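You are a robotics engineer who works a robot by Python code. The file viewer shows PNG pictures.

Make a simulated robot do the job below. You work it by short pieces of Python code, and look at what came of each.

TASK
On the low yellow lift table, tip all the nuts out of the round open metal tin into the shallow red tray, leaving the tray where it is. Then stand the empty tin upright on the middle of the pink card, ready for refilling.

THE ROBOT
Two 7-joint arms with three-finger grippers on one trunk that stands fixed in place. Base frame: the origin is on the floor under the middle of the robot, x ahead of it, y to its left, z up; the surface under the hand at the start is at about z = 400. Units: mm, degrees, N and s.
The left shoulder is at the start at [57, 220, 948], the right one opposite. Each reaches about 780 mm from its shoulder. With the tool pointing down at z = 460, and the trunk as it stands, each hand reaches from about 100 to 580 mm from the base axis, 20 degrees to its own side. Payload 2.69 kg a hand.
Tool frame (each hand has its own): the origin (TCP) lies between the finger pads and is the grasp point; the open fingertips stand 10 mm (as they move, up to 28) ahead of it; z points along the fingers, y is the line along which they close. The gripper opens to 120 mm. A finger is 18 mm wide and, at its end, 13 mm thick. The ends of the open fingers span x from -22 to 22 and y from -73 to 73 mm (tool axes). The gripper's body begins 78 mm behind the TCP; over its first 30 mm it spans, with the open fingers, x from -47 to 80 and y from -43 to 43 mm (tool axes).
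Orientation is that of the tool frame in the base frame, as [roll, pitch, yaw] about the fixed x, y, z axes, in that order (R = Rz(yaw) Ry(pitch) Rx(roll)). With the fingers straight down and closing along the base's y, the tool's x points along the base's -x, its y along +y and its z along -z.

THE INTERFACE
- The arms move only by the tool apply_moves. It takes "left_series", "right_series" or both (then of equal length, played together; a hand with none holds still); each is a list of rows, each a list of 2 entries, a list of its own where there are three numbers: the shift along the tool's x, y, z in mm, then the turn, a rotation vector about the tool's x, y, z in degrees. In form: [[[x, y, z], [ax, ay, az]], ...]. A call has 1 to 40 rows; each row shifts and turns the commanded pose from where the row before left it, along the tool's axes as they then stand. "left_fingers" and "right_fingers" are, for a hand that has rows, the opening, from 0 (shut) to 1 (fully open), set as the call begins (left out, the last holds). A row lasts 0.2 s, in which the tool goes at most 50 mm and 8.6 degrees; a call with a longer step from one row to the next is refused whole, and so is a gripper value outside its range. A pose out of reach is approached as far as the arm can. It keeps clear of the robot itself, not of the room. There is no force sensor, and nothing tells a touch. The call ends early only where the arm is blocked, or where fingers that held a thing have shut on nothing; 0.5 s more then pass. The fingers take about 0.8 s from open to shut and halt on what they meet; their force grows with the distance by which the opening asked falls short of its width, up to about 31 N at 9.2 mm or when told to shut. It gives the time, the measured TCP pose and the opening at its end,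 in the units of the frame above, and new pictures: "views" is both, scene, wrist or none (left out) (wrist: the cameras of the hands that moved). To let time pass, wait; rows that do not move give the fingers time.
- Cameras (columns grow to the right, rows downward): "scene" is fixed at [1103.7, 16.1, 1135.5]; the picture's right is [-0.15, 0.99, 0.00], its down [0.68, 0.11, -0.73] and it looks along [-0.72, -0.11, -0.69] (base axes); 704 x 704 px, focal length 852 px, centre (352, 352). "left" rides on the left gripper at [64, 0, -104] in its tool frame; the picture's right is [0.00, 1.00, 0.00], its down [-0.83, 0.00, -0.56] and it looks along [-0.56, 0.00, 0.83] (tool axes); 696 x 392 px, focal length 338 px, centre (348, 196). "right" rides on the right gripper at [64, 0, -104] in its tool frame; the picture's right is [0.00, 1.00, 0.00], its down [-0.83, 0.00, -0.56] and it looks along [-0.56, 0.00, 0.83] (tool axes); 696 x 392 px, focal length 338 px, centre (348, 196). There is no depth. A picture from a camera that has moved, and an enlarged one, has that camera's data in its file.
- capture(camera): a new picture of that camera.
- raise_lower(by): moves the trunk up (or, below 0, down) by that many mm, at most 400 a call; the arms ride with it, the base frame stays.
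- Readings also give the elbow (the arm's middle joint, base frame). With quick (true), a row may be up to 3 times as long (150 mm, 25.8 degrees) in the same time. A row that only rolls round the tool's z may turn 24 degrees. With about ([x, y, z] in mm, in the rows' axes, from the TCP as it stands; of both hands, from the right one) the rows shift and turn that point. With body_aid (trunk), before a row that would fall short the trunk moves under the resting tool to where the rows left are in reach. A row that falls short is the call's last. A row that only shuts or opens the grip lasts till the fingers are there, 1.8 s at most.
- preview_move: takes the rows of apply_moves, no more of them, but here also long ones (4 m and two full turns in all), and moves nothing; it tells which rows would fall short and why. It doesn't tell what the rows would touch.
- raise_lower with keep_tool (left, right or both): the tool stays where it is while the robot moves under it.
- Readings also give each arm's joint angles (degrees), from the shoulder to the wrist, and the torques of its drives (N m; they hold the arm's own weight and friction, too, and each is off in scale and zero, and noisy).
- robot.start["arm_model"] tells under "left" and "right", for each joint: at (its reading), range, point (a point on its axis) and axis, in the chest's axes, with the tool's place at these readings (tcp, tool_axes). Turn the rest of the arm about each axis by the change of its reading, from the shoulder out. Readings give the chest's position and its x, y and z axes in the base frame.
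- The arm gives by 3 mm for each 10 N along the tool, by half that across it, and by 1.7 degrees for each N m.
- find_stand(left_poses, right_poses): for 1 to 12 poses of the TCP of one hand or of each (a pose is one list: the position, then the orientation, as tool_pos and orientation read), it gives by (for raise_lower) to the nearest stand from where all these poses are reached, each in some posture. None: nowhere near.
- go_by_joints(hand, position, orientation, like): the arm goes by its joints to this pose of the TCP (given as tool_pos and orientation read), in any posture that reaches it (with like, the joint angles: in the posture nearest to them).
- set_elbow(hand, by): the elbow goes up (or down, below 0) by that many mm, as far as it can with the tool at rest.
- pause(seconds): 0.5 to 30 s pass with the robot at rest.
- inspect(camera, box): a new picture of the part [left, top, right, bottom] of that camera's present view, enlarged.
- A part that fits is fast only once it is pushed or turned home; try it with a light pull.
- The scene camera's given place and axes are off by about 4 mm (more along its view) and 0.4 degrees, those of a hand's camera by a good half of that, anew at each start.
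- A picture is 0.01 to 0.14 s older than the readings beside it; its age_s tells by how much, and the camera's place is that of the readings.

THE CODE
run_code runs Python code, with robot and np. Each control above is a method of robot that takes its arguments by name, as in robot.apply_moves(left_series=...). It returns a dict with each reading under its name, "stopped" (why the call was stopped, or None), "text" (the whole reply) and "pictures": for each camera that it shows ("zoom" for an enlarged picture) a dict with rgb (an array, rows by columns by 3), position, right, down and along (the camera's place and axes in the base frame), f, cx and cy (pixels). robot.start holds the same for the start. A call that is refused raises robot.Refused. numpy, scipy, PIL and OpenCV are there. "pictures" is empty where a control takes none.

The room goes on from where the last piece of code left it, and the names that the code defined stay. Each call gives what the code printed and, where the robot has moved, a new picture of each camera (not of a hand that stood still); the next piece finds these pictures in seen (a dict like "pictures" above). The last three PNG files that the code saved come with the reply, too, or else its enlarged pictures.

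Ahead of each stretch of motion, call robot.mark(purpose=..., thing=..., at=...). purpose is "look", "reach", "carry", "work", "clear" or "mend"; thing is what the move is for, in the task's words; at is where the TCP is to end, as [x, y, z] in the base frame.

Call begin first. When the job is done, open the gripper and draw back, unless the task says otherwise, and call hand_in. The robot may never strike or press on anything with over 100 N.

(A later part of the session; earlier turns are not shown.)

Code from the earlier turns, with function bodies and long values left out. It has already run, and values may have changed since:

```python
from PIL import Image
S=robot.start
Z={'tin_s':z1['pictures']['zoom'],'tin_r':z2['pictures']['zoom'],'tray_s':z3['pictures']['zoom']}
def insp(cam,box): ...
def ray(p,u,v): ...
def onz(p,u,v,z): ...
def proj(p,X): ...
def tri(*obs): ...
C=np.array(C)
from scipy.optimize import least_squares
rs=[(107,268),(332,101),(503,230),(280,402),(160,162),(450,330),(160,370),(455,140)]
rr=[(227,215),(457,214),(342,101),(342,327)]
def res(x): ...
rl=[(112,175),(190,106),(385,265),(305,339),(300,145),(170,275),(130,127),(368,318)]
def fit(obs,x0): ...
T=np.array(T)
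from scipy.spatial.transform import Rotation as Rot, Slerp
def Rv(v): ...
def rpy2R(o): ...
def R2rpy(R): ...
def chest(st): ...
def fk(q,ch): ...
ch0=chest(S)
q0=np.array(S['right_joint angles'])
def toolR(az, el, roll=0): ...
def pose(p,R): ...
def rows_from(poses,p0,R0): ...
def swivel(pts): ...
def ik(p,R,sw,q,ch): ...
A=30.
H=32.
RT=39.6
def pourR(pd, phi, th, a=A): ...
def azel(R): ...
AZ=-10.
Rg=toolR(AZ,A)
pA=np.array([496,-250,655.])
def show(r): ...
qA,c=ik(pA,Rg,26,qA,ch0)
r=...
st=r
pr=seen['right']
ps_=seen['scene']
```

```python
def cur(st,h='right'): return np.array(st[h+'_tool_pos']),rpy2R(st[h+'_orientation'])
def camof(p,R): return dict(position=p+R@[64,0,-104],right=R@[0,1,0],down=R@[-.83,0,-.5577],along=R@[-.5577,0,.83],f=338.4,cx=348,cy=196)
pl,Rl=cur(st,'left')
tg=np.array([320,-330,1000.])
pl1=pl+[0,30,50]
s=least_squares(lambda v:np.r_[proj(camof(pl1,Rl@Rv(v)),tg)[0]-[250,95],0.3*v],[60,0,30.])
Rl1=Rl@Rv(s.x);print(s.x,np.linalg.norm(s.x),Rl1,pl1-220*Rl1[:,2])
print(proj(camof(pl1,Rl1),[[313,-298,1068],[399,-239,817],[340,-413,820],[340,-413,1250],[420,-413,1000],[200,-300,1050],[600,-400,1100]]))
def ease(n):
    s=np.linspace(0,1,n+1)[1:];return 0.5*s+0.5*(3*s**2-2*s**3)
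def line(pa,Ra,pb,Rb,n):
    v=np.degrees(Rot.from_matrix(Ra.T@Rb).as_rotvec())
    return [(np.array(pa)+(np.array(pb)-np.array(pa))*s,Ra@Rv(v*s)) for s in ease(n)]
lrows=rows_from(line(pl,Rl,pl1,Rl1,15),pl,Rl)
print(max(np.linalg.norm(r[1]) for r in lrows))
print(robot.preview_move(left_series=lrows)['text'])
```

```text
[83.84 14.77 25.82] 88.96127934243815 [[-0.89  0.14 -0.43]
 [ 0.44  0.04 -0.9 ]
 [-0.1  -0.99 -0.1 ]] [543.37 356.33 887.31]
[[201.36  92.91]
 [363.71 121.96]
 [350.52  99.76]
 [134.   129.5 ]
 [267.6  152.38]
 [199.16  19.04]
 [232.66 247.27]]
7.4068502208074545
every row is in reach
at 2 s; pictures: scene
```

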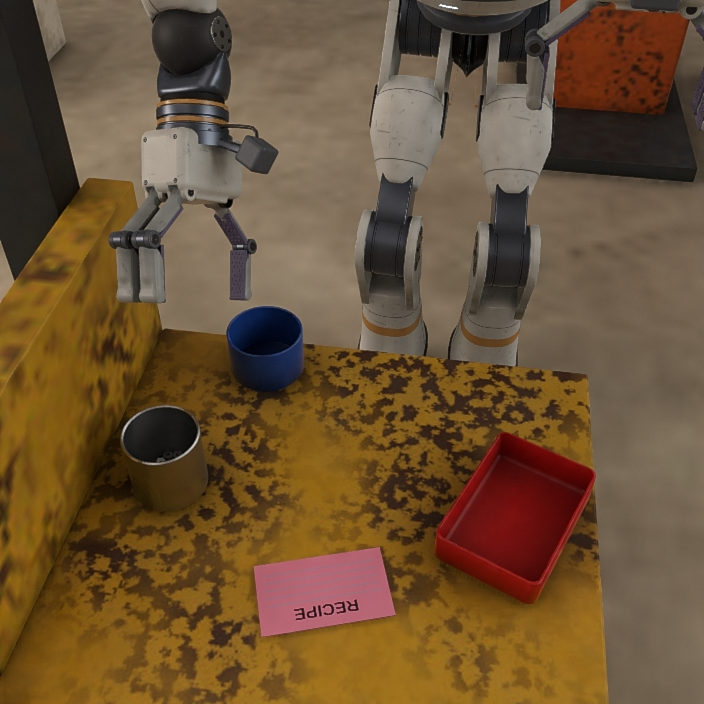

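```python
pl1=np.array([425,135,885.])
s=least_squares(lambda v:np.r_[proj(camof(pl1,Rl@Rv(v)),tg)[0]-[235,95],0.3*v],[60,0,30.])
Rl1=Rl@Rv(s.x)
lrows=rows_from(line(pl,Rl,pl1,Rl1,14),pl,Rl)
t=robot.preview_move(left_series=lrows)['text'];print(t)
if t.startswith('every'):
    robot.mark(purpose='look',thing='right elbow beside the lift table mast',at=pl1.tolist())
    st=robot.apply_moves(left_series=lrows);show(st)
```

```text
every row is in reach
time_s: 5.5
left_tool_pos: [424.9, 135.7, 883.6]
left_orientation: [-99.9, 5.9, 155.9]
left_finger_gap: 119.9
left_joint angles: [126.6, 50.8, 72.6, 79.0, -2.1, -84.5, -15.4]
left_joint torques: [17.5, -1.86, 4.89, -1.29, 1.01, -0.2, -0.01]
left_elbow: [259.5, 430.0, 966.5]
right_tool_pos: [538.0, -215.7, 648.2]
right_orientation: [145.1, -18.6, 73.8]
right_finger_gap: 119.7
right_joint angles: [149.4, 16.2, 9.5, 109.9, 4.6, 26.2, 92.5]
right_joint torques: [12.53, 3.57, 2.69, -2.86, -0.33, 0.8, -0.07]
right_elbow: [313.2, -298.2, 1068.1]
left joints allow a turn about the tool's z of: [180.0, -230.0]
trunk travel left (down, up): [-320.0, 118.0]
chest position: [38.1, 2.1, 958.3]
chest axes: [[0.8758, -0.0008, -0.4828], [0.0, 1.0, -0.0017], [0.4828, 0.0015, 0.8758]]
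at 6 s; pictures: scene, left
```

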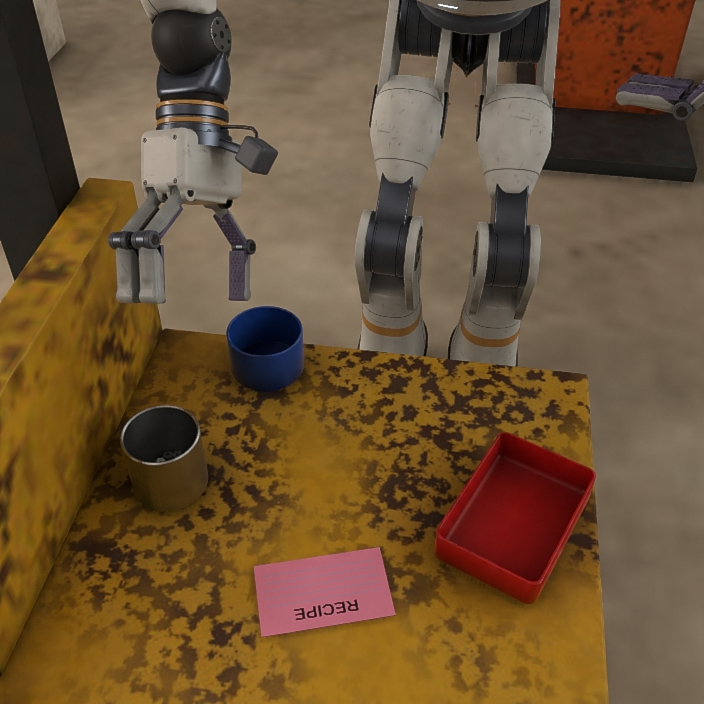

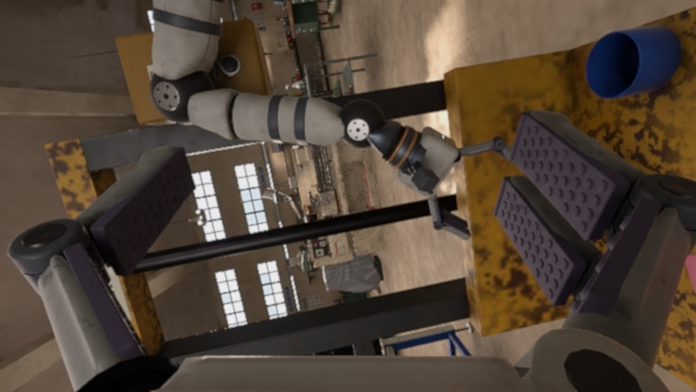

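```python
pL=seen['left'];print({a:b for a,b in pL.items() if a!='rgb'})
Z['box']=insp('left',[40,0,360,180])
im=Image.fromarray(Z['box']['rgb']).resize((1392,784),Image.LANCZOS)
im=Image.fromarray((255*(np.array(im)/255.)**0.65).astype('uint8'));im.save('box.png')
for y in (-300,-330,-350,-380,-410,-475):
    print(y)
    for uv in ((116,38),(137,122),(251,18),(272,92),(229,64),(46,146),(80,139),(168,93)):
        o,d=ray(pL,*uv);print('   ',uv,(o+d*(y-o[1])/d[1]).round())
```

```text
{'position': array([407.1, 255.5, 894.6]), 'right': array([ 0.17,  0.11, -0.98]), 'down': array([0.97, 0.17, 0.19]), 'along': array([ 0.18, -0.98, -0.08]), 'f': 338.4, 'cx': 348.0, 'cy': 196.0, 'age_s': 0.038}
-300
    (116, 38) [ 220. -300. 1141.]
    (137, 122) [ 340. -300. 1144.]
    (251, 18) [ 219. -300.  946.]
    (272, 92) [ 328. -300.  937.]
    (229, 64) [ 278. -300.  992.]
    (46, 146) [ 353. -300. 1279.]
    (80, 139) [ 351. -300. 1230.]
    (168, 93) [ 306. -300. 1089.]
-330
    (116, 38) [ 210. -330. 1154.]
    (137, 122) [ 336. -330. 1158.]
    (251, 18) [ 209. -330.  949.]
    (272, 92) [ 324. -330.  939.]
    (229, 64) [ 271. -330.  997.]
    (46, 146) [ 350. -330. 1300.]
    (80, 139) [ 348. -330. 1248.]
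    (168, 93) [ 300. -330. 1100.]
-350
    (116, 38) [ 203. -350. 1163.]
    (137, 122) [ 334. -350. 1167.]
    (251, 18) [ 202. -350.  950.]
    (272, 92) [ 321. -350.  941.]
    (229, 64) [ 266. -350. 1001.]
    (46, 146) [ 348. -350. 1313.]
    (80, 139) [ 346. -350. 1260.]
    (168, 93) [ 296. -350. 1107.]
-380
    (116, 38) [ 193. -380. 1176.]
    (137, 122) [ 330. -380. 1180.]
    (251, 18) [ 192. -380.  953.]
    (272, 92) [ 317. -380.  943.]
    (229, 64) [ 259. -380. 1006.]
    (46, 146) [ 345. -380. 1334.]
    (80, 139) [ 343. -380. 1278.]
    (168, 93) [ 291. -380. 1117.]
-410
    (116, 38) [ 183. -410. 1189.]
    (137, 122) [ 326. -410. 1193.]
    (251, 18) [ 182. -410.  956.]
    (272, 92) [ 312. -410.  946.]
    (229, 64) [ 252. -410. 1011.]
    (46, 146) [ 342. -410. 1355.]
    (80, 139) [ 340. -410. 1296.]
    (168, 93) [ 286. -410. 1128.]
-475
    (116, 38) [ 161. -475. 1218.]
    (137, 122) [ 319. -475. 1223.]
    (251, 18) [ 160. -475.  962.]
    (272, 92) [ 303. -475.  951.]
    (229, 64) [ 237. -475. 1023.]
    (46, 146) [ 336. -475. 1400.]
    (80, 139) [ 333. -475. 1335.]
    (168, 93) [ 274. -475. 1151.]
at 6 s; pictures: box.png
```

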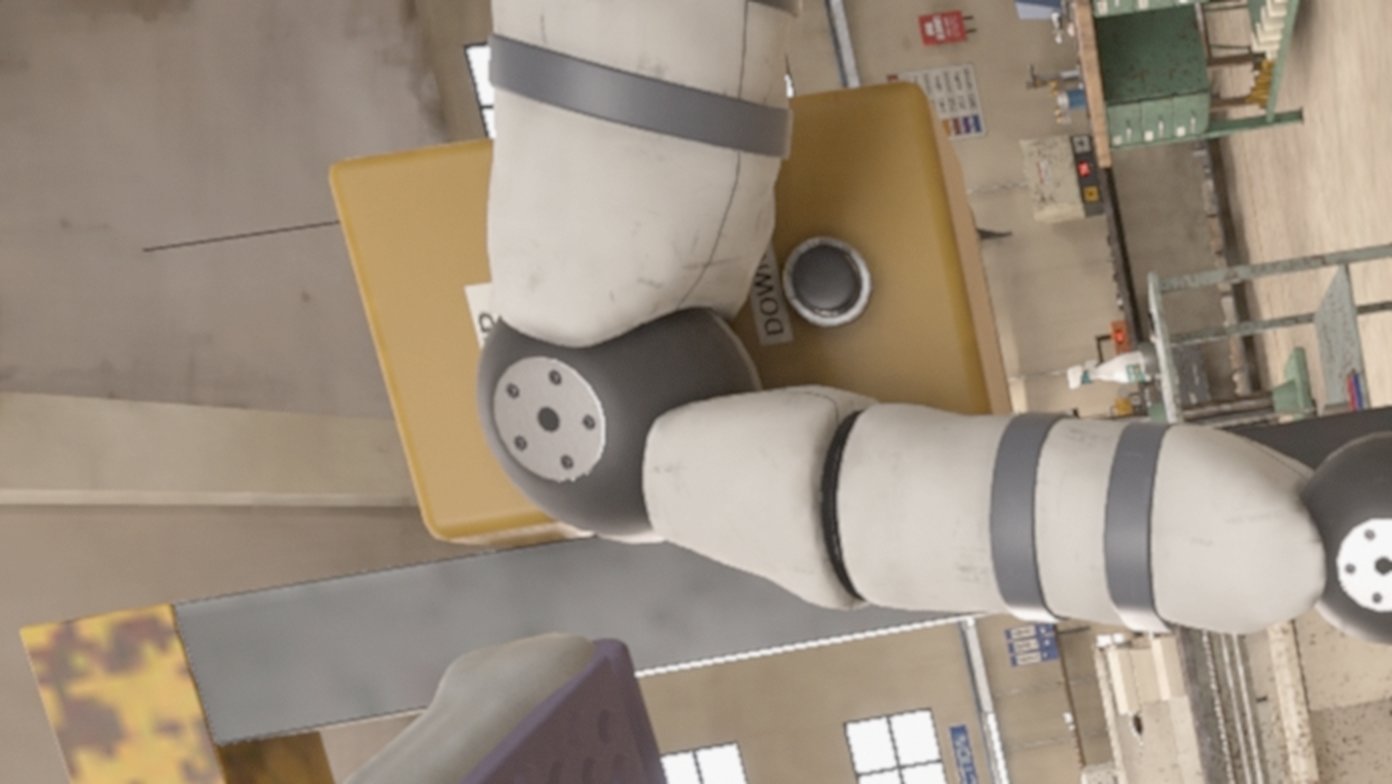

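```python
import cv2
zc=insp('scene',[240,505,410,675])
g=lambda p:cv2.cvtColor(p['rgb'],cv2.COLOR_RGB2GRAY).astype('float32')
print('table shift px',cv2.phaseCorrelate(g(zc),g(Z['card_s'])))
def jac(q,ch):
    t,R,_=fk(q,ch);J=np.zeros((6,7))
    for i in range(7):
        d=q.copy();d[i]+=0.01;t1,R1,_=fk(d,ch)
        J[:3,i]=(t1-t)/0.01;J[3:,i]=np.degrees(Rot.from_matrix(R1@R.T).as_rotvec())/0.01
    return t,R,J
def follow(q,poses,ch):
    out=[];q=np.array(q,float)
    for p,R1 in poses:
        for k in range(4):
            t,R,J=jac(q,ch)
            e=np.r_[np.array(p)-t,np.degrees(Rot.from_matrix(R1@R.T).as_rotvec())]
            q=q+np.linalg.pinv(J)@e
        out.append(q.copy())
    return out
AM=S['arm_model']['left']
o=follow(S['left_joint angles'],line(pl,Rl,pl1,Rl1,14),ch0);print(o[-1].round(1),fk(o[-1],ch0)[2][3],st['left_joint angles'],st['left_elbow'])
AM=S['arm_model']['right']
q1=np.array(st['right_joint angles']);ch1=chest(st)
Rg=toolR(2,A,180);pA=np.array([555,-262,675.])
for sw in (-15,-5,5):
    qA,c=ik(pA,Rg,sw,np.array([140,5,0,110,0,60,0.]),ch0);print(sw,qA.round(1),fk(qA,ch0)[2][3])
qA,c=ik(pA,Rg,-8,np.array([140,5,0,110,0,60,0.]),ch0)
for s in np.linspace(0,1,9):
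    t,R,pts=fk(q1+(qA-q1)*s,ch1);print(t.round(),azel(R).round(),pts[3].round(),pts[5].round(),(t+R@[85,0,-110]).round())
# camera housing, cup
pR,RR=cur(st)
for uv_s,uv_l in (((257,154),(425,181)),):
    X,e=tri((seen['scene'],*uv_s),(pL,*uv_l));print('cam centre in tool',RR.T@(X-pR),e)
print('cup',fit(((seen['scene'],[(227,333),(303,331),(265,307),(265,356)]),(pL,[(586,70),(639,60),(618,32),(607,98)])),[384,-200,460,45]))
```

```text
table shift px ((0.0004271734804319749, 0.0031691459440139624), 0.9916478140560198)
[132.8  49.5  62.7  79.2   3.2 -84.7 -19.8] [262.56 424.63 984.61] [126.6, 50.8, 72.6, 79.0, -2.1, -84.5, -15.4] [259.5, 430.0, 966.5]
-15 [144.1  -4.1 -12.7 114.7 -11.3  60.5  15.3] [ 332.15 -206.12 1046.16]
-5 [145.5   3.9  -6.9 114.7 -11.3  58.8   5.5] [ 329.38 -243.86 1052.06]
5 [146.1  12.   -1.1 114.7 -10.9  57.2  -4.6] [ 323.49 -281.69 1052.06]
[ 537. -215.  648.] [  8.  51. -60.] [ 312. -295. 1068.] [ 400. -235.  819.] [ 491. -148.  761.]
[ 539. -226.  647.] [  5.  49. -77.] [ 315. -287. 1066.] [ 395. -238.  813.] [ 475. -149.  742.]
[ 542. -236.  647.] [  2.  46. -93.] [ 317. -279. 1065.] [ 390. -242.  807.] [ 459. -154.  724.]
[ 544. -244.  650.] [   0.   44. -109.] [ 320. -271. 1063.] [ 385. -245.  802.] [ 445. -165.  706.]
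[ 547. -251.  653.] [  -1.   41. -124.] [ 322. -262. 1061.] [ 380. -249.  798.] [ 433. -179.  689.]
[ 549. -256.  658.] [  -1.   38. -139.] [ 324. -254. 1059.] [ 376. -253.  794.] [ 424. -198.  676.]
[ 551. -259.  664.] [  -0.   35. -153.] [ 326. -246. 1057.] [ 371. -258.  791.] [ 418. -219.  665.]
[ 553. -260.  670.] [   1.   33. -167.] [ 328. -238. 1055.] [ 367. -262.  789.] [ 415. -242.  660.]
[ 554. -260.  677.] [  2.  30. 180.] [ 329. -230. 1053.] [ 363. -266.  787.] [ 416. -265.  659.]
cam centre in tool [  70.88   -0.72 -114.9 ] [1.0, 1.0]
cup (array([ 379.59, -200.37,  459.98,   43.59]), np.float64(1.5420331744215403))
at 6 s; pictures: 048_zoom.png
```

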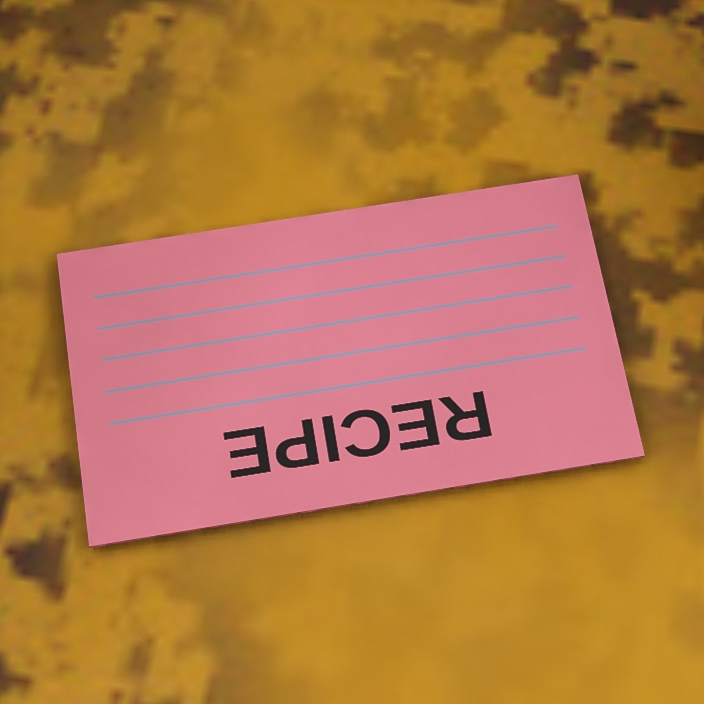

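```python
pA=np.array([525,-248,680.])
qA,c=ik(pA,Rg,-4,qA,ch0);print(qA,fk(qA,ch0)[2][3])
robot.mark(purpose='mend',thing='round open metal tin (elbow off the control box, hand turned for the grasp)',at=pA.tolist())
st=robot.go_by_joints(hand='right',position=pA.tolist(),orientation=R2rpy(Rg).tolist(),like=qA.tolist());show(st)
Z['box2']=insp('left',[40,0,360,180])
```

```text
[147.12   2.76  -5.43 122.33  -8.65  64.55   3.26] [ 326.74 -237.53 1059.82]
time_s: 7.6
left_tool_pos: [425.9, 134.1, 885.2]
left_orientation: [-100.2, 5.8, 155.8]
left_finger_gap: 119.9
left_joint angles: [126.8, 50.8, 72.6, 79.2, -2.2, -84.4, -15.2]
left_joint torques: [18.02, -0.66, 4.89, -0.75, 0.98, -0.16, -0.01]
left_elbow: [259.5, 430.0, 966.5]
right_tool_pos: [524.6, -247.9, 679.9]
right_orientation: [-179.9, 60.2, -177.8]
right_finger_gap: 119.7
right_joint angles: [147.2, 3.0, -5.3, 122.4, -8.7, 64.7, 2.9]
right_joint torques: [13.36, -0.61, -0.14, -2.03, -0.09, 1.21, -0.02]
right_elbow: [326.4, -236.1, 1061.6]
trunk travel left (down, up): [-320.0, 118.0]
chest position: [38.5, -0.7, 956.6]
chest axes: [[0.8748, 0.0, -0.4845], [0.0, 1.0, 0.0], [0.4845, 0.0, 0.8748]]
at 8 s; pictures: scene, right, 050_zoom.png
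```

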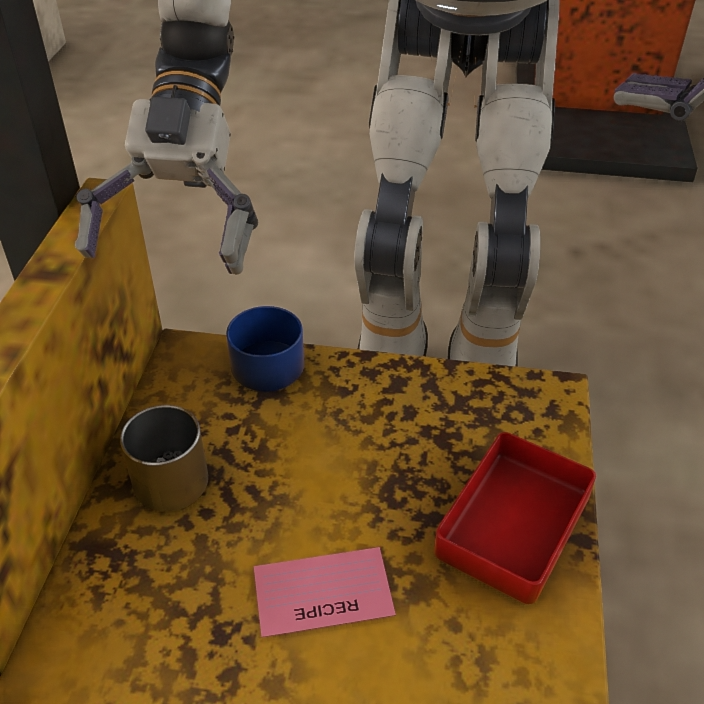

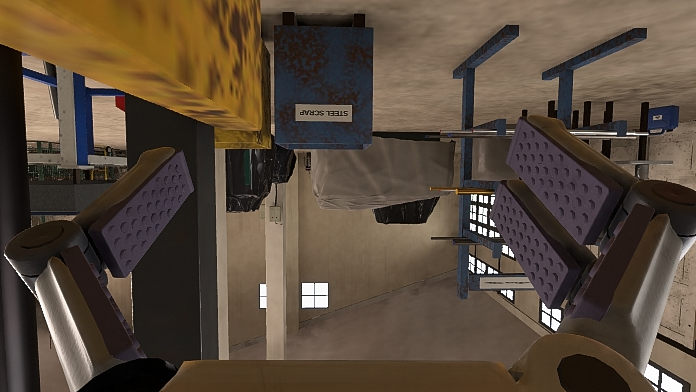

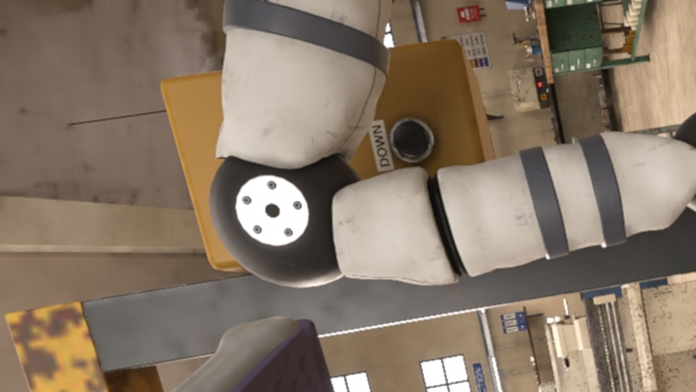

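```python
robot.mark(purpose='reach',thing='round open metal tin',at=[525,-248,545])
j0=st['right_joint angles'][0]
st=robot.raise_lower(by=-80);show(st)
j1=st['right_joint angles'][0]
if st['stopped'] is None and j1+(j1-j0)*60/80<165 and st['right_elbow'][1]>-250 and abs(st['right_tool_pos'][1]+248)<4 and st['right_tool_pos'][2]>592:
    st=robot.raise_lower(by=-60);show(st)
```

```text
time_s: 9.2
left_tool_pos: [424.7, 132.9, 806.0]
left_orientation: [-100.2, 5.8, 155.9]
left_finger_gap: 119.9
left_joint angles: [143.2, 50.0, 55.4, 83.6, 6.6, -82.5, -23.3]
left_joint torques: [17.05, -1.93, 4.44, -1.44, 0.85, -0.25, -0.02]
left_elbow: [268.7, 424.8, 918.8]
right_tool_pos: [524.6, -246.2, 600.0]
right_orientation: [-179.8, 59.9, -177.8]
right_finger_gap: 119.7
right_joint angles: [152.6, 6.1, -3.7, 124.6, -8.8, 66.6, -0.8]
right_joint torques: [12.37, -0.59, 0.63, -1.86, -0.04, 1.09, 0.0]
right_elbow: [337.5, -253.3, 983.2]
trunk travel left (down, up): [-240.0, 198.0]
chest position: [54.0, -0.4, 882.2]
chest axes: [[0.8231, 0.0, -0.5678], [0.0, 1.0, 0.0], [0.5678, 0.0, 0.8231]]
at 9 s; pictures: scene, right, left
```

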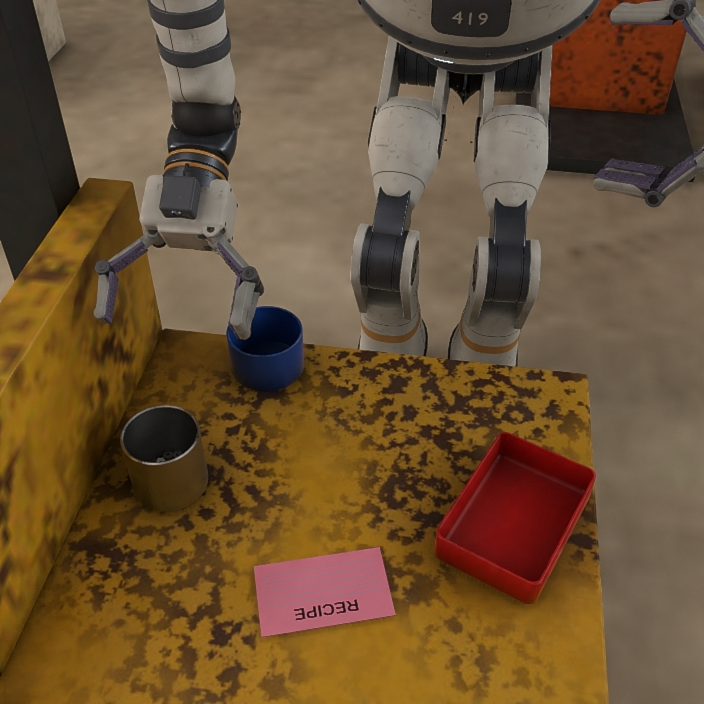

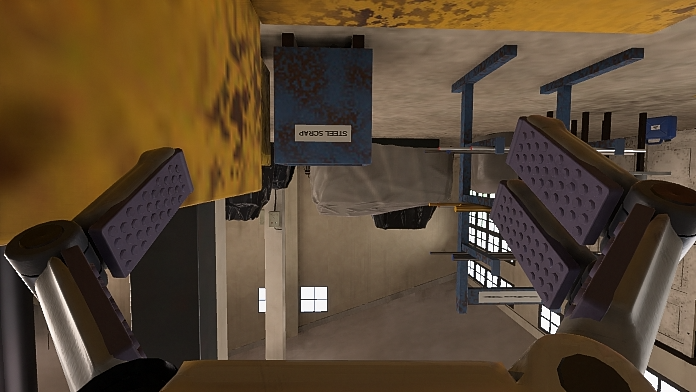

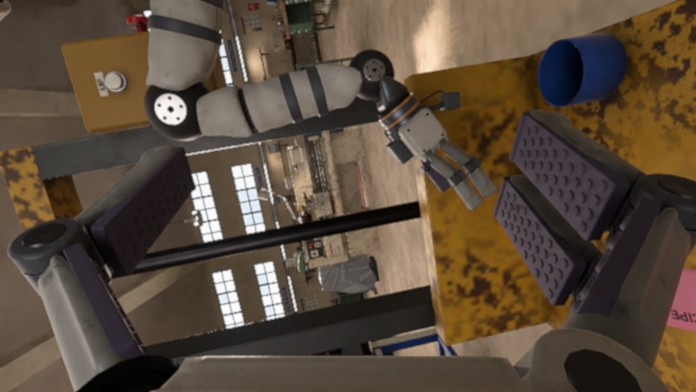

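```python
pL2=seen['left']
print('box',tri((pL,116,38),(pL2,60,43)),tri((pL,138,123),(pL2,88,132)))
from scipy.interpolate import PchipInterpolator as PC
TIN=np.array([569.5,-263,448.]);TRAY=T.mean(0);CARD=C.mean(0)
ut=Rg.T@[0,0,1.]
tl_=(T[2]+T[3]-T[0]-T[1]);tl_[2]=0;tl_/=np.linalg.norm(tl_);tw_=np.array([tl_[1],-tl_[0],0])
print('tray axes',tl_,tw_)
def lipoff(R):
    u=R@ut;d=np.array([0,0,-1.])+u*u[2];d/=np.linalg.norm(d)+1e-9
    return u*H+d*RT
def tilt(R):
    u=R@ut;return np.degrees(np.arccos(np.clip(u[2],-1,1))),np.degrees(np.arctan2(u[1],u[0]))
def boxpts(x,y,z,n=5): return np.array([[a,b,c] for a in np.linspace(*x,n) for b in np.linspace(*y,n) for c in np.linspace(*z,n)])
e1=np.cross(ut,[0,1,0]);an=np.linspace(0,2*np.pi,48)
parts={'tin':np.array([ut*h+RT*(np.cos(a)*e1+np.sin(a)*np.array([0,1,0])) for h in np.linspace(-48,32,17) for a in an]),
 'fing':np.vstack([boxpts((-9,9),(-55,-39),(-25,24)),boxpts((-11,11),(-63,-42),(-35,-15)),boxpts((-22,22),(39,55),(-25,24)),boxpts((-24,24),(42,63),(-35,-15))]),
 'body':np.vstack([boxpts((-35,35),(-43,43),(-145,-78),7),boxpts((-52,-30),(-20,20),(-135,-78)),np.array([[42*np.cos(a),42*np.sin(a),z] for a in an for z in (-150,-190,-230,-260)])]),
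 'cam':boxpts((50,93),(-16,16),(-138,-92))}
def clear(p,R):
    o={}
    for k,v in parts.items():
        W=v@R.T+p-TRAY;a=np.abs(W@tl_)-80;b=np.abs(W@tw_)-56
        dxy=np.where((a<0)&(b<0),np.maximum(-np.maximum(a,b)-4,0),np.hypot(np.maximum(a,0),np.maximum(b,0)))
        o[k]=(round(float(np.hypot(dxy,np.maximum(W[:,2],0)).min())),round(float(W[:,2].min()+TRAY[2])))
    return o
def pourpose(az,e,r,zl,off=-18):
    R=toolR(az,e,r);lip=TRAY+tw_*off;lip[2]=zl
    return lip-lipoff(R),R
PK=[(20,28,265,472,-22),(22,28,285,452,-20),(24,27,300,446,-18),(26,21,315,444,-18),(28,12,326,446,-18),(30,2,337,458,-18)]
plan=[(TIN,Rg),(TIN+[0,10,55],Rg),(np.array([572,-100,525.]),toolR(10,30,195)),(np.array([572,60,520.]),toolR(17,29,230))]+[pourpose(*k) for k in PK]
plan+=[(np.array([600,80,535.]),toolR(26,15,280)),(np.array([650,-30,520.]),toolR(18,27,205)),(np.array([CARD[0],CARD[1],448]),toolR(14,30,180))]
def dense(p,R,ps,n=6):
    o=[]
    for p1,R1 in ps: o+=line(p,R,p1,R1,n);p,R=p1,R1
    return o
pc,Rc=cur(st);ch2=chest(st)
ch3=(ch2[0]+[10,0,-56],Rv([0,4,0])@ch2[1])
for ch in (ch2,ch3):
    qq,_=ik(pc,Rc,2,np.array(st['right_joint angles']),ch)
    o=follow(qq,dense(pc,Rc,plan),ch)[5::6]
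    for q,(p,R) in zip(o,plan): print(p.round(),np.round(tilt(R)),q.round(),fk(q,ch)[2][3].round(),clear(p,R) if ch is ch2 else '')
print(robot.preview_move(right_series=rows_from(dense(pc,Rc,plan,3),pc,Rc))['text'])
print(robot.find_stand(right_poses=[pose(*x) for x in plan[1:]])['text'])
```

```text
box (array([ 206.53, -333.13, 1155.48]), [2.2, 2.2]) (array([ 334.79, -356.92, 1168.53]), [0.0, 0.0])
tray axes [ 0.92 -0.38  0.  ] [-0.38 -0.92  0.  ]
[ 570. -263.  448.] [   0. -180.] [122.   9.   0.  88. -11.  61.  -0.] [ 356. -265.  827.] {'tin': (248, 400), 'fing': (229, 417), 'body': (274, 457), 'cam': (310, 413)}
[ 570. -253.  503.] [   0. -180.] [133.   8.  -0. 100.  -9.  62.  -2.] [ 360. -262.  883.] {'tin': (239, 455), 'fing': (225, 472), 'body': (278, 512), 'cam': (308, 468)}
[ 572. -100.  525.] [ 13. -84.] [135.  -2.  15. 101.   3.  60.  -1.] [ 361. -201.  896.] {'tin': (95, 469), 'fing': (99, 493), 'body': (168, 525), 'cam': (173, 490)}
[572.  60. 520.] [ 43. -87.] [124. -10.  34.  82.  13.  56.   9.] [ 354. -153.  844.] {'tin': (26, 458), 'fing': (30, 466), 'body': (84, 509), 'cam': (70, 502)}
[579. 165. 500.] [ 72. -95.] [106. -20.  47.  52.  13.  47.  24.] [ 317. -100.  769.] {'tin': (22, 448), 'fing': (4, 440), 'body': (61, 496), 'cam': (94, 522)}
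[581. 154. 490.] [  88. -101.] [103. -16.  53.  53.   6.  46.  40.] [ 320. -121.  755.] {'tin': (14, 449), 'fing': (0, 430), 'body': (49, 482), 'cam': (97, 531)}
[581. 144. 490.] [  99. -107.] [101. -11.  58.  57.  -1.  45.  53.] [ 323. -143.  746.] {'tin': (15, 446), 'fing': (0, 433), 'body': (43, 477), 'cam': (106, 542)}
[579. 132. 493.] [ 113. -112.] [ 97.  -6.  63.  60. -17.  47.  71.] [ 319. -167.  726.] {'tin': (20, 444), 'fing': (6, 442), 'body': (34, 469), 'cam': (112, 548)}
[574. 121. 497.] [ 127. -115.] [ 92.  -2.  65.  60. -36.  49.  91.] [ 307. -184.  703.] {'tin': (28, 446), 'fing': (18, 455), 'body': (23, 460), 'cam': (111, 548)}
[569. 110. 508.] [ 141. -117.] [ 88.  -0.  65.  57. -54.  54. 113.] [ 296. -193.  687.] {'tin': (40, 458), 'fing': (39, 474), 'body': (18, 455), 'cam': (114, 551)}
[600.  80. 535.] [ 91. -95.] [107.   2.  54.  73. -21.  52.  49.] [ 343. -209.  766.] {'tin': (60, 495), 'fing': (45, 475), 'body': (78, 508), 'cam': (115, 552)}
[650. -30. 520.] [ 22. -86.] [125.  -4.  22.  73.  -2.  42.   1.] [ 361. -191.  849.] {'tin': (49, 461), 'fing': (77, 481), 'body': (115, 511), 'cam': (89, 481)}
[675. -78. 448.] [  0. 170.] [112.  -7.   9.  50.  -4.  32. -10.] [ 346. -180.  780.] {'tin': (74, 400), 'fing': (46, 417), 'body': (88, 457), 'cam': (120, 413)}
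[ 570. -263.  448.] [   0. -180.] [137.   9.  -1. 102. -11.  64.  -1.] [ 368. -269.  828.] 
[ 570. -253.  503.] [   0. -180.] [148.   8.  -2. 112.  -9.  62.  -2.] [ 361. -263.  883.] 
[ 572. -100.  525.] [ 13. -84.] [150.  -3.  16. 111.   6.  59.  -1.] [ 360. -200.  896.] 
[572.  60. 520.] [ 43. -87.] [139. -10.  36.  94.  19.  58.  10.] [ 363. -154.  845.] 
[579. 165. 500.] [ 72. -95.] [123. -18.  49.  68.  20.  54.  24.] [ 347. -111.  767.] 
[581. 154. 490.] [  88. -101.] [118. -12.  54.  70.  13.  53.  39.] [ 352. -136.  747.] 
[581. 144. 490.] [  99. -107.] [115.  -7.  59.  73.   6.  53.  51.] [ 354. -160.  734.] 
[579. 132. 493.] [ 113. -112.] [110.  -2.  63.  76.  -8.  54.  66.] [ 350. -187.  708.] 
[574. 121. 497.] [ 127. -115.] [104.   3.  65.  77. -26.  56.  82.] [ 340. -208.  680.] 
[569. 110. 508.] [ 141. -117.] [ 99.   6.  67.  76. -45.  58. 101.] [ 327. -224.  658.] 
[600.  80. 535.] [ 91. -95.] [121.   4.  53.  86. -12.  58.  46.] [ 367. -221.  760.] 
[650. -30. 520.] [ 22. -86.] [142.  -4.  21.  86.   2.  44.   3.] [ 368. -188.  853.] 
[675. -78. 448.] [  0. 170.] [130.  -8.   8.  70.  -1.  37.  -8.] [ 368. -174.  794.] 
every row is in reach
by: 0.0
at 9 s; pictures: scene
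```

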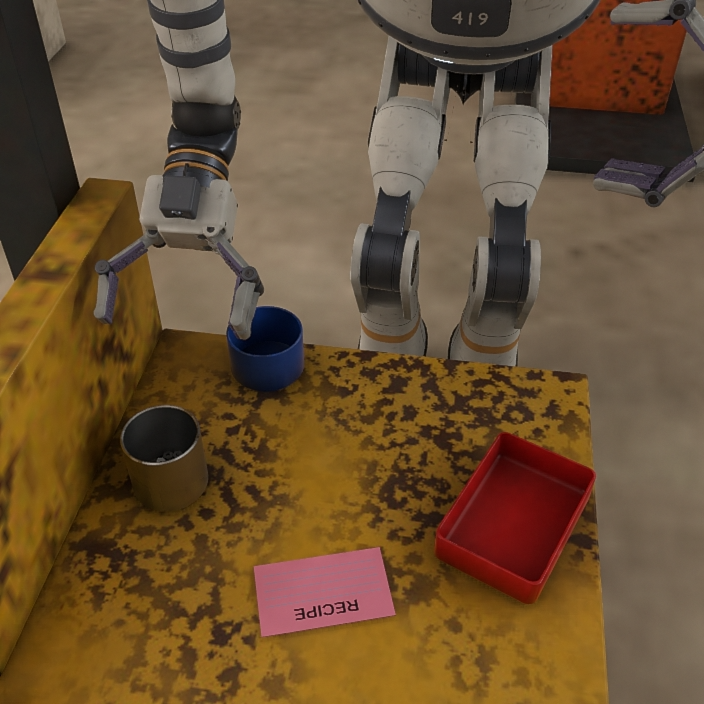

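```python
o,d=ray(pL2,460,100);print('camera underside',o+d*(-250-o[1])/d[1])
pB=np.array([540,-259,522.])
robot.mark(purpose='reach',thing='round open metal tin',at=TIN.tolist())
pc,Rc=cur(st)
st=robot.apply_moves(right_series=rows_from(line(pc,Rc,pB,Rg,4),pc,Rc),right_fingers=0.85);show(st)
```

```text
camera underside [ 387.93 -250.    583.33]
time_s: 10.5
left_tool_pos: [425.2, 133.5, 805.5]
left_orientation: [-100.2, 5.8, 155.9]
left_finger_gap: 119.9
left_joint angles: [143.0, 50.0, 55.5, 83.6, 6.5, -82.5, -23.3]
left_joint torques: [17.07, -3.27, 4.59, -2.09, 0.97, -0.36, -0.04]
left_elbow: [269.6, 426.8, 920.2]
right_tool_pos: [540.4, -260.4, 522.7]
right_orientation: [-179.8, 59.9, -177.7]
right_finger_gap: 102.1
right_joint angles: [136.7, 7.8, -3.2, 109.3, -10.5, 67.4, 0.1]
right_joint torques: [13.41, -0.27, 0.48, -1.32, -0.01, 1.14, -0.08]
right_elbow: [357.2, -260.8, 903.7]
right joints allow a turn about the tool's z of: [290.0, -80.0]
trunk travel left (down, up): [-240.0, 198.0]
chest position: [53.8, -0.4, 882.3]
chest axes: [[0.8233, 0.0, -0.5676], [0.0, 1.0, 0.0], [0.5676, 0.0, 0.8233]]
at 11 s; pictures: scene, right
```

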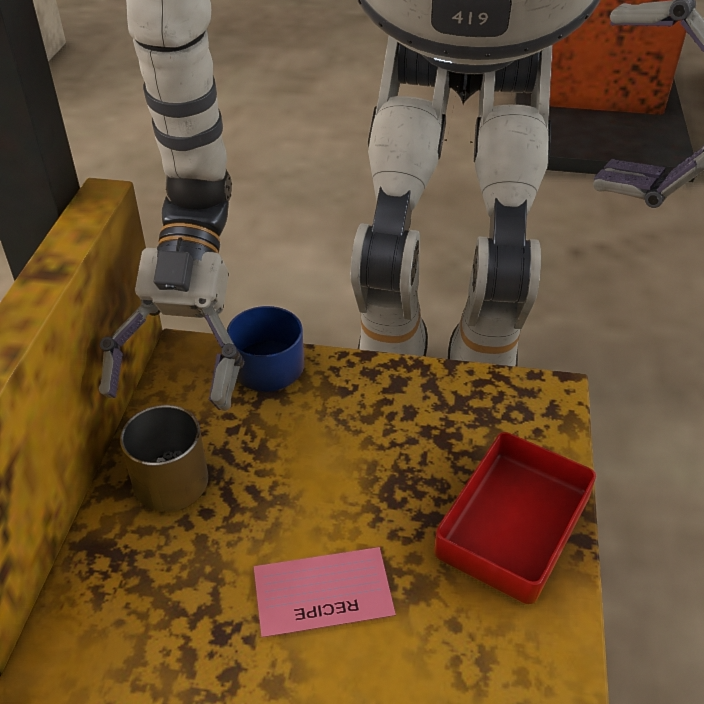

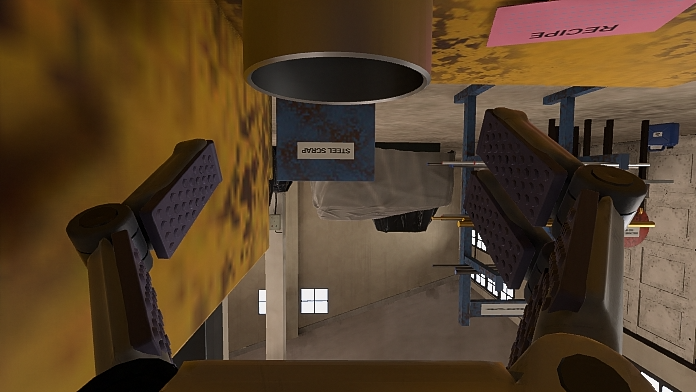

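```python
pr2=seen['right']
rr2=[(244,77),(432,77),(338,51),(338,105),(280,58),(395,58),(280,98),(395,98)]
print(fit(((pr2,rr2),(Z['tin_r'],rr)),[569,-263,480,40]))
print(fit(((pr2,rr2),(Z['tin_r'],rr),(Z['tin_s'],rs),(Z['tin_l'],rl),(pr,[(245,182),(331,180),(288,134),(288,227)])),[569,-263,480,40]))
print(fit(((pr2,rr2),(pr,[(245,182),(331,180),(288,134),(288,227)])),[569,-263,480,40]))
```

```text
(array([ 571.79, -263.66,  481.58,   40.09]), np.float64(2.7434756525446957))
(array([ 570.16, -262.23,  481.76,   39.67]), np.float64(7.173027328688313))
(array([ 570.53, -263.25,  481.88,   39.93]), np.float64(3.0170137250457643))
at 11 s; pictures: none, as the robot has not moved
```

```python
TIN=np.array([570.3,-263,448.]);H=33.
# rows run from the commanded pose; it is within about 1 mm of the measured one
pc,Rc=cur(st)
cmd=[(pB+pc)/2,Rg]
def go(ps,**k):
    global st,cmd
    st=robot.apply_moves(right_series=rows_from(ps,*cmd),**k)
    cmd=[np.array(ps[-1][0],float),ps[-1][1]] if st['stopped'] is None else list(cur(st))
    p,R=cur(st)
    print('t',st['time_s'],'stopped',st['stopped'],'tcp',p,'err',p-ps[-1][0],np.degrees(Rot.from_matrix(R@ps[-1][1].T).as_rotvec()),'gap',st['right_finger_gap'],'elbow',st['right_elbow'],'q',st['right_joint angles'],'tq',st['right_joint torques'])
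    return st
go(line(cmd[0],Rg,TIN,Rg,6))
if st['stopped'] is None and np.linalg.norm(cur(st)[0]-TIN)<3:
    go([(TIN,Rg)],right_fingers=0.0)
Z['grip_s']=insp('scene',[70,320,270,520])
```

```text
t 12.2 stopped None tcp [ 570.8 -264.2  448.2] err [ 0.5 -1.2  0.2] [-0.1   0.1   0.13] gap 102.1 elbow [356.2, -257.3, 830.2] q [121.6, 7.6, -1.4, 87.7, -10.5, 60.9, 1.7] tq [13.46, -0.04, 0.62, -2.08, -0.02, 1.28, -0.08]
t 13.4 stopped None tcp [ 570.8 -264.2  448.5] err [ 0.5 -1.2  0.5] [-0.1  -0.    0.03] gap 79.6 elbow [356.2, -257.3, 830.2] q [121.6, 7.6, -1.3, 87.8, -10.3, 61.1, 1.7] tq [13.61, 0.45, 0.45, -2.18, -0.14, 1.27, -0.03]
at 13 s; pictures: scene, right, 061_zoom.png
```

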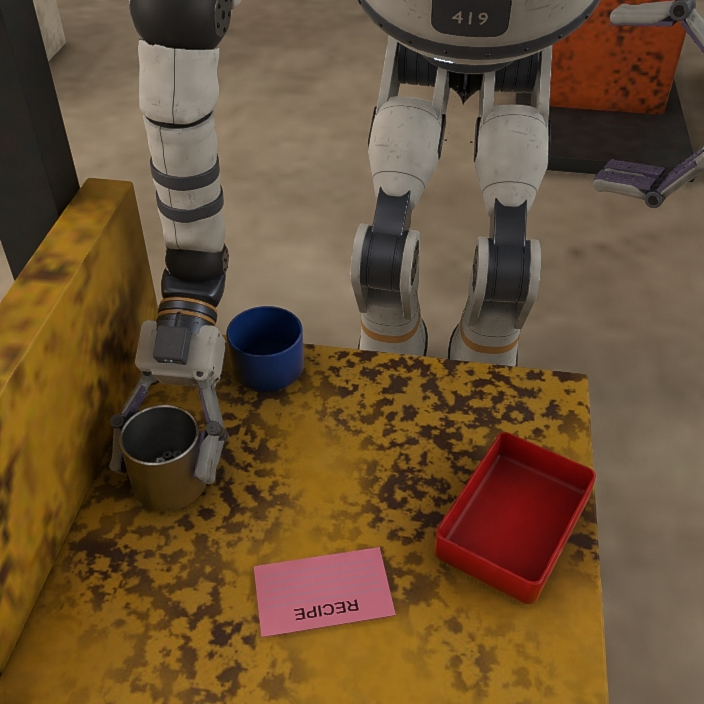

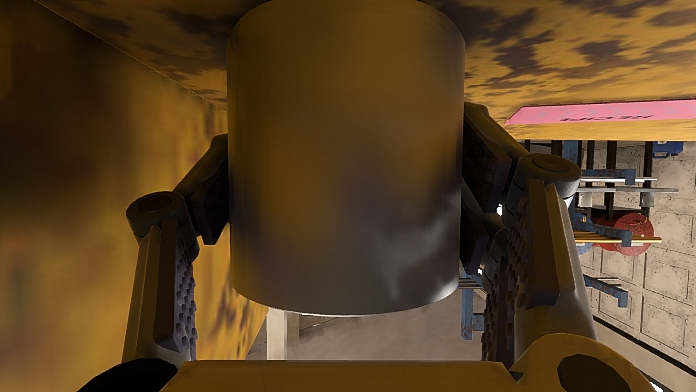

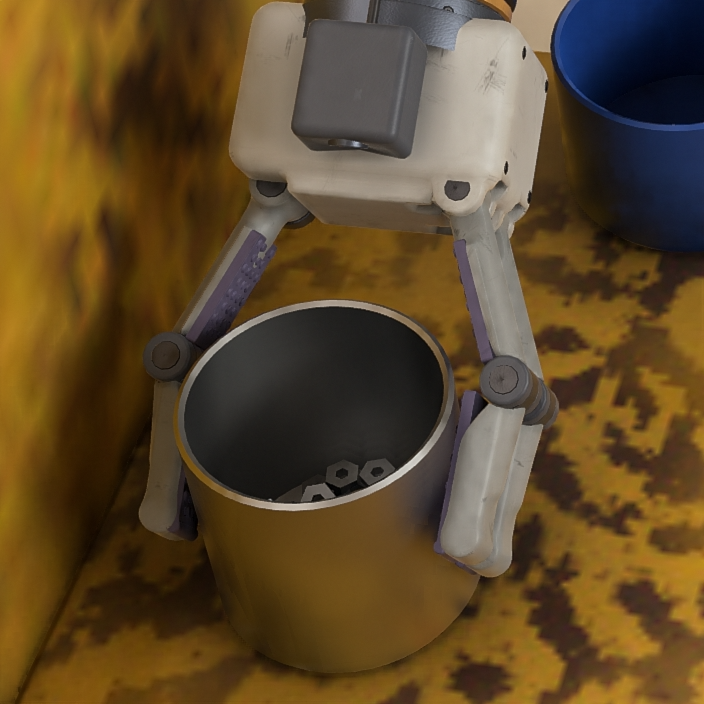

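```python
grip_img=seen['right']
RT=40.
parts['fing']=np.vstack([boxpts((-9,9),(-54,-39),(-25,24),7),boxpts((-11,11),(-62,-42),(-35,-15)),boxpts((-22,22),(39,54),(-25,24)),boxpts((-24,24),(42,62),(-35,-15))])
from scipy.optimize import brentq
def rfor(th,e): return brentq(lambda r:tilt(toolR(0,e,r))[0]-th,181,360)
for th in (90,100,110,120):
    for e in (15,22,30,38):
        try:r=rfor(th,e)
        except: continue
        R=toolR(25,e,r);print(th,e,round(r),'finger below lip',round(lipoff(R)[2]-(parts['fing']@R.T)[:,2].min(),1),np.round(tilt(R)))
def spline(keys):
    # keys: (row, pos, az, el, roll); eased at both ends
    from scipy.interpolate import CubicHermiteSpline
    t=np.array([k[0] for k in keys],float);V=np.array([np.r_[k[1],k[2:]] for k in keys],float)
    D=PC(t,V).derivative()(t);D[0]=0;D[-1]=0
    f=CubicHermiteSpline(t,V,D)
    return [(v[:3],toolR(*v[3:])) for v in f(np.arange(t[0]+1,t[-1]+1))]
def pk(n,az,e,th,zl,off=-18):
    r=rfor(th,e);return (n,pourpose(az,e,r,zl,off)[0],az,e,r)
def check(ps,step=1):
    rows=rows_from(ps,*cmd)
    o=follow(ik(cmd[0],cmd[1],swivel(fk(np.array(st['right_joint angles']),chest(st))[2]),np.array(st['right_joint angles']),chest(st))[0],ps,chest(st))
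    for i in list(range(0,len(ps),step)):
        p,R=ps[i];print(i,p.round(),np.round(tilt(R)),'lip',(p+lipoff(R)).round(),round(np.linalg.norm(rows[i][0])),round(np.linalg.norm(rows[i][1]),1),{k:v[0] for k,v in clear(p,R).items()},o[i].round())
    print('max',max(np.linalg.norm(r[0]) for r in rows),max(np.linalg.norm(r[1]) for r in rows),robot.preview_move(right_series=rows)['text'])
K1=[(0,TIN,2,30,180),(4,TIN+[0,8,52],2,30,181),(11,[573,-70,520],9,32,210),(17,[577,105,514],17,34,252),pk(23,22,35,80,468,-20)]
carry=spline(K1);check(carry)
```

```text
90 15 279 finger below lip 19.1 [ 90. -96.]
90 22 283 finger below lip 19.6 [ 90. -98.]
90 30 289 finger below lip 18.7 [  90. -100.]
90 38 297 finger below lip 16.0 [  90. -104.]
100 15 291 finger below lip 12.9 [ 100. -100.]
100 22 297 finger below lip 12.3 [ 100. -103.]
100 30 304 finger below lip 9.9 [ 100. -108.]
100 38 315 finger below lip 4.8 [ 100. -116.]
110 15 304 finger below lip 5.3 [ 110. -105.]
110 22 311 finger below lip 3.3 [ 110. -111.]
110 30 322 finger below lip -2.0 [ 110. -121.]
110 38 342 finger below lip -14.4 [ 110. -139.]
120 15 319 finger below lip -4.0 [ 120. -114.]
120 22 329 finger below lip -9.1 [ 120. -124.]
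120 30 360 finger below lip -20.1 [ 120. -155.]
0 [ 570. -262.  455.] [  0. -88.] lip [ 572. -302.  488.] 7 0.1 {'tin': 247, 'fing': 230, 'body': 275, 'cam': 309} [123.   7.  -1.  90. -10.  61.   2.]
1 [ 570. -261.  472.] [  0. -88.] lip [ 572. -301.  504.] 16 0.2 {'tin': 245, 'fing': 229, 'body': 277, 'cam': 309} [126.   7.  -2.  93. -10.  62.   1.]
2 [ 570. -258.  489.] [  1. -88.] lip [ 572. -298.  522.] 18 0.3 {'tin': 243, 'fing': 229, 'body': 278, 'cam': 309} [130.   7.  -2.  97. -10.  62.   1.]
3 [ 570. -255.  500.] [  1. -88.] lip [ 572. -295.  532.] 11 0.4 {'tin': 240, 'fing': 227, 'body': 278, 'cam': 308} [132.   7.  -1.  99.  -9.  62.   1.]
4 [ 570. -246.  505.] [  2. -86.] lip [ 573. -287.  536.] 11 1.2 {'tin': 230, 'fing': 218, 'body': 271, 'cam': 300} [133.   6.  -0. 100.  -8.  62.   1.]
5 [ 571. -226.  509.] [  4. -85.] lip [ 574. -268.  539.] 20 2.5 {'tin': 210, 'fing': 199, 'body': 255, 'cam': 281} [134.   5.   2. 101.  -6.  61.   2.]
6 [ 571. -199.  513.] [  8. -84.] lip [ 575. -243.  540.] 27 3.6 {'tin': 182, 'fing': 174, 'body': 233, 'cam': 254} [134.   4.   5. 102.  -3.  61.   2.]
7 [ 571. -167.  516.] [ 12. -84.] lip [ 576. -213.  540.] 32 4.3 {'tin': 151, 'fing': 146, 'body': 209, 'cam': 222} [135.   2.   9. 102.  -0.  60.   3.]
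8 [ 572. -134.  518.] [ 16. -84.] lip [ 577. -181.  538.] 34 4.8 {'tin': 119, 'fing': 120, 'body': 185, 'cam': 189} [135.   0.  13. 101.   3.  59.   4.]
9 [ 572. -100.  520.] [ 21. -84.] lip [ 577. -149.  536.] 33 5.0 {'tin': 91, 'fing': 99, 'body': 164, 'cam': 157} [134.  -2.  17.  99.   7.  58.   5.]
10 [573. -70. 520.] [ 26. -85.] lip [ 578. -120.  532.] 30 4.9 {'tin': 70, 'fing': 86, 'body': 148, 'cam': 131} [133.  -3.  21.  97.  10.  57.   6.]
11 [574. -40. 520.] [ 31. -85.] lip [578. -91. 528.] 30 5.4 {'tin': 53, 'fing': 78, 'body': 137, 'cam': 109} [132.  -5.  24.  94.  13.  56.   8.]
12 [574.  -6. 519.] [ 37. -86.] lip [578. -58. 522.] 34 6.5 {'tin': 35, 'fing': 72, 'body': 122, 'cam': 92} [130.  -7.  28.  90.  16.  55.   9.]
13 [575.  28. 518.] [ 43. -87.] lip [578. -24. 515.] 34 7.0 {'tin': 20, 'fing': 44, 'body': 101, 'cam': 78} [127.  -9.  32.  86.  18.  54.  11.]
14 [576.  60. 517.] [ 49. -88.] lip [577.   8. 508.] 32 7.1 {'tin': 29, 'fing': 24, 'body': 83, 'cam': 83} [125. -11.  36.  80.  21.  52.  13.]
15 [576.  86. 515.] [ 55. -90.] lip [577.  36. 502.] 27 6.6 {'tin': 42, 'fing': 30, 'body': 77, 'cam': 93} [122. -13.  39.  75.  22.  51.  15.]
16 [577. 105. 514.] [ 60. -91.] lip [576.  56. 496.] 19 5.7 {'tin': 28, 'fing': 39, 'body': 78, 'cam': 101} [120. -14.  41.  71.  23.  49.  17.]
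17 [578. 119. 512.] [ 64. -92.] lip [576.  72. 490.] 14 5.3 {'tin': 20, 'fing': 43, 'body': 78, 'cam': 106} [118. -15.  43.  68.  23.  48.  19.]
18 [578. 132. 510.] [ 69. -94.] lip [575.  87. 484.] 13 5.6 {'tin': 19, 'fing': 29, 'body': 79, 'cam': 109} [116. -15.  45.  64.  23.  46.  21.]
19 [579. 143. 507.] [ 73. -95.] lip [575. 100. 478.] 12 5.3 {'tin': 23, 'fing': 16, 'body': 79, 'cam': 111} [113. -16.  47.  61.  23.  45.  24.]
20 [579. 152. 504.] [ 77. -96.] lip [575. 111. 473.] 9 4.4 {'tin': 25, 'fing': 10, 'body': 76, 'cam': 112} [112. -17.  49.  58.  23.  44.  25.]
21 [580. 158. 502.] [ 79. -97.] lip [574. 119. 469.] 6 3.0 {'tin': 25, 'fing': 8, 'body': 74, 'cam': 113} [110. -18.  50.  56.  23.  43.  27.]
22 [580. 160. 502.] [ 80. -98.] lip [574. 121. 468.] 2 1.1 {'tin': 25, 'fing': 7, 'body': 73, 'cam': 114} [110. -18.  50.  55.  23.  42.  27.]
max 34.01609765474493 7.071926100323737 every row is in reach
at 13 s; pictures: scene
```

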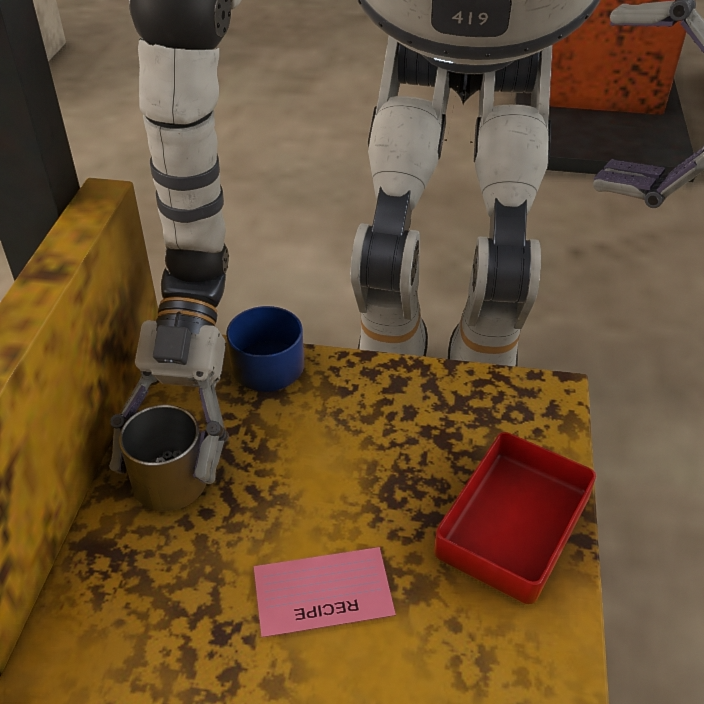

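```python
K1=[(0,TIN,2,30,180),(4,TIN+[1,10,54],2,30,181),(11,[574,-70,524],9,32,205),pk(20,18,35,60,494,0)]
carry=spline(K1);check(carry,3)
assert min(min(v[0] for v in clear(*x).values()) for x in carry)>12
robot.mark(purpose='carry',thing='round open metal tin with the nuts',at=carry[-1][0].tolist())
go(carry)
a=insp('scene',[400,330,680,610])
```

```text
0 [ 570. -262.  455.] [  0. -88.] lip [ 572. -302.  488.] 7 0.1 {'tin': 247, 'fing': 229, 'body': 275, 'cam': 309} [123.   7.  -1.  90. -10.  61.   2.]
3 [ 571. -253.  502.] [  1. -88.] lip [ 573. -293.  534.] 12 0.4 {'tin': 238, 'fing': 225, 'body': 276, 'cam': 306} [132.   7.  -1.  99.  -9.  62.   1.]
6 [ 573. -195.  516.] [  7. -83.] lip [ 578. -239.  544.] 28 3.0 {'tin': 180, 'fing': 172, 'body': 231, 'cam': 252} [135.   3.   5. 102.  -3.  61.   1.]
9 [574. -98. 523.] [ 18. -82.] lip [ 580. -146.  543.] 32 4.0 {'tin': 91, 'fing': 99, 'body': 164, 'cam': 161} [135.  -3.  16. 100.   8.  58.   3.]
12 [573. -11. 523.] [ 31. -83.] lip [579. -62. 530.] 31 5.5 {'tin': 41, 'fing': 77, 'body': 128, 'cam': 96} [132.  -8.  26.  92.  16.  55.   6.]
15 [569.  84. 517.] [ 48. -86.] lip [573.  33. 510.] 31 6.3 {'tin': 42, 'fing': 29, 'body': 79, 'cam': 89} [125. -15.  36.  77.  24.  51.  10.]
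18 [566. 146. 513.] [ 59. -89.] lip [567.  97. 495.] 14 3.1 {'tin': 17, 'fing': 31, 'body': 80, 'cam': 109} [118. -20.  42.  64.  29.  48.  11.]
max 33.423283797554 6.470232841348835 every row is in reach
t 17.9 stopped None tcp [567.2 149.8 514.9] err [ 1.03 -1.55  2.76] [ 0.26 -0.17  0.12] gap 79.0 elbow [330.3, -118.3, 794.2] q [111.9, -16.1, 52.0, 62.3, 23.2, 50.2, 3.3] tq [14.84, -1.5, 5.79, -2.05, -1.16, 0.46, -0.06]
at 18 s; pictures: scene, right, 067_zoom.png
```

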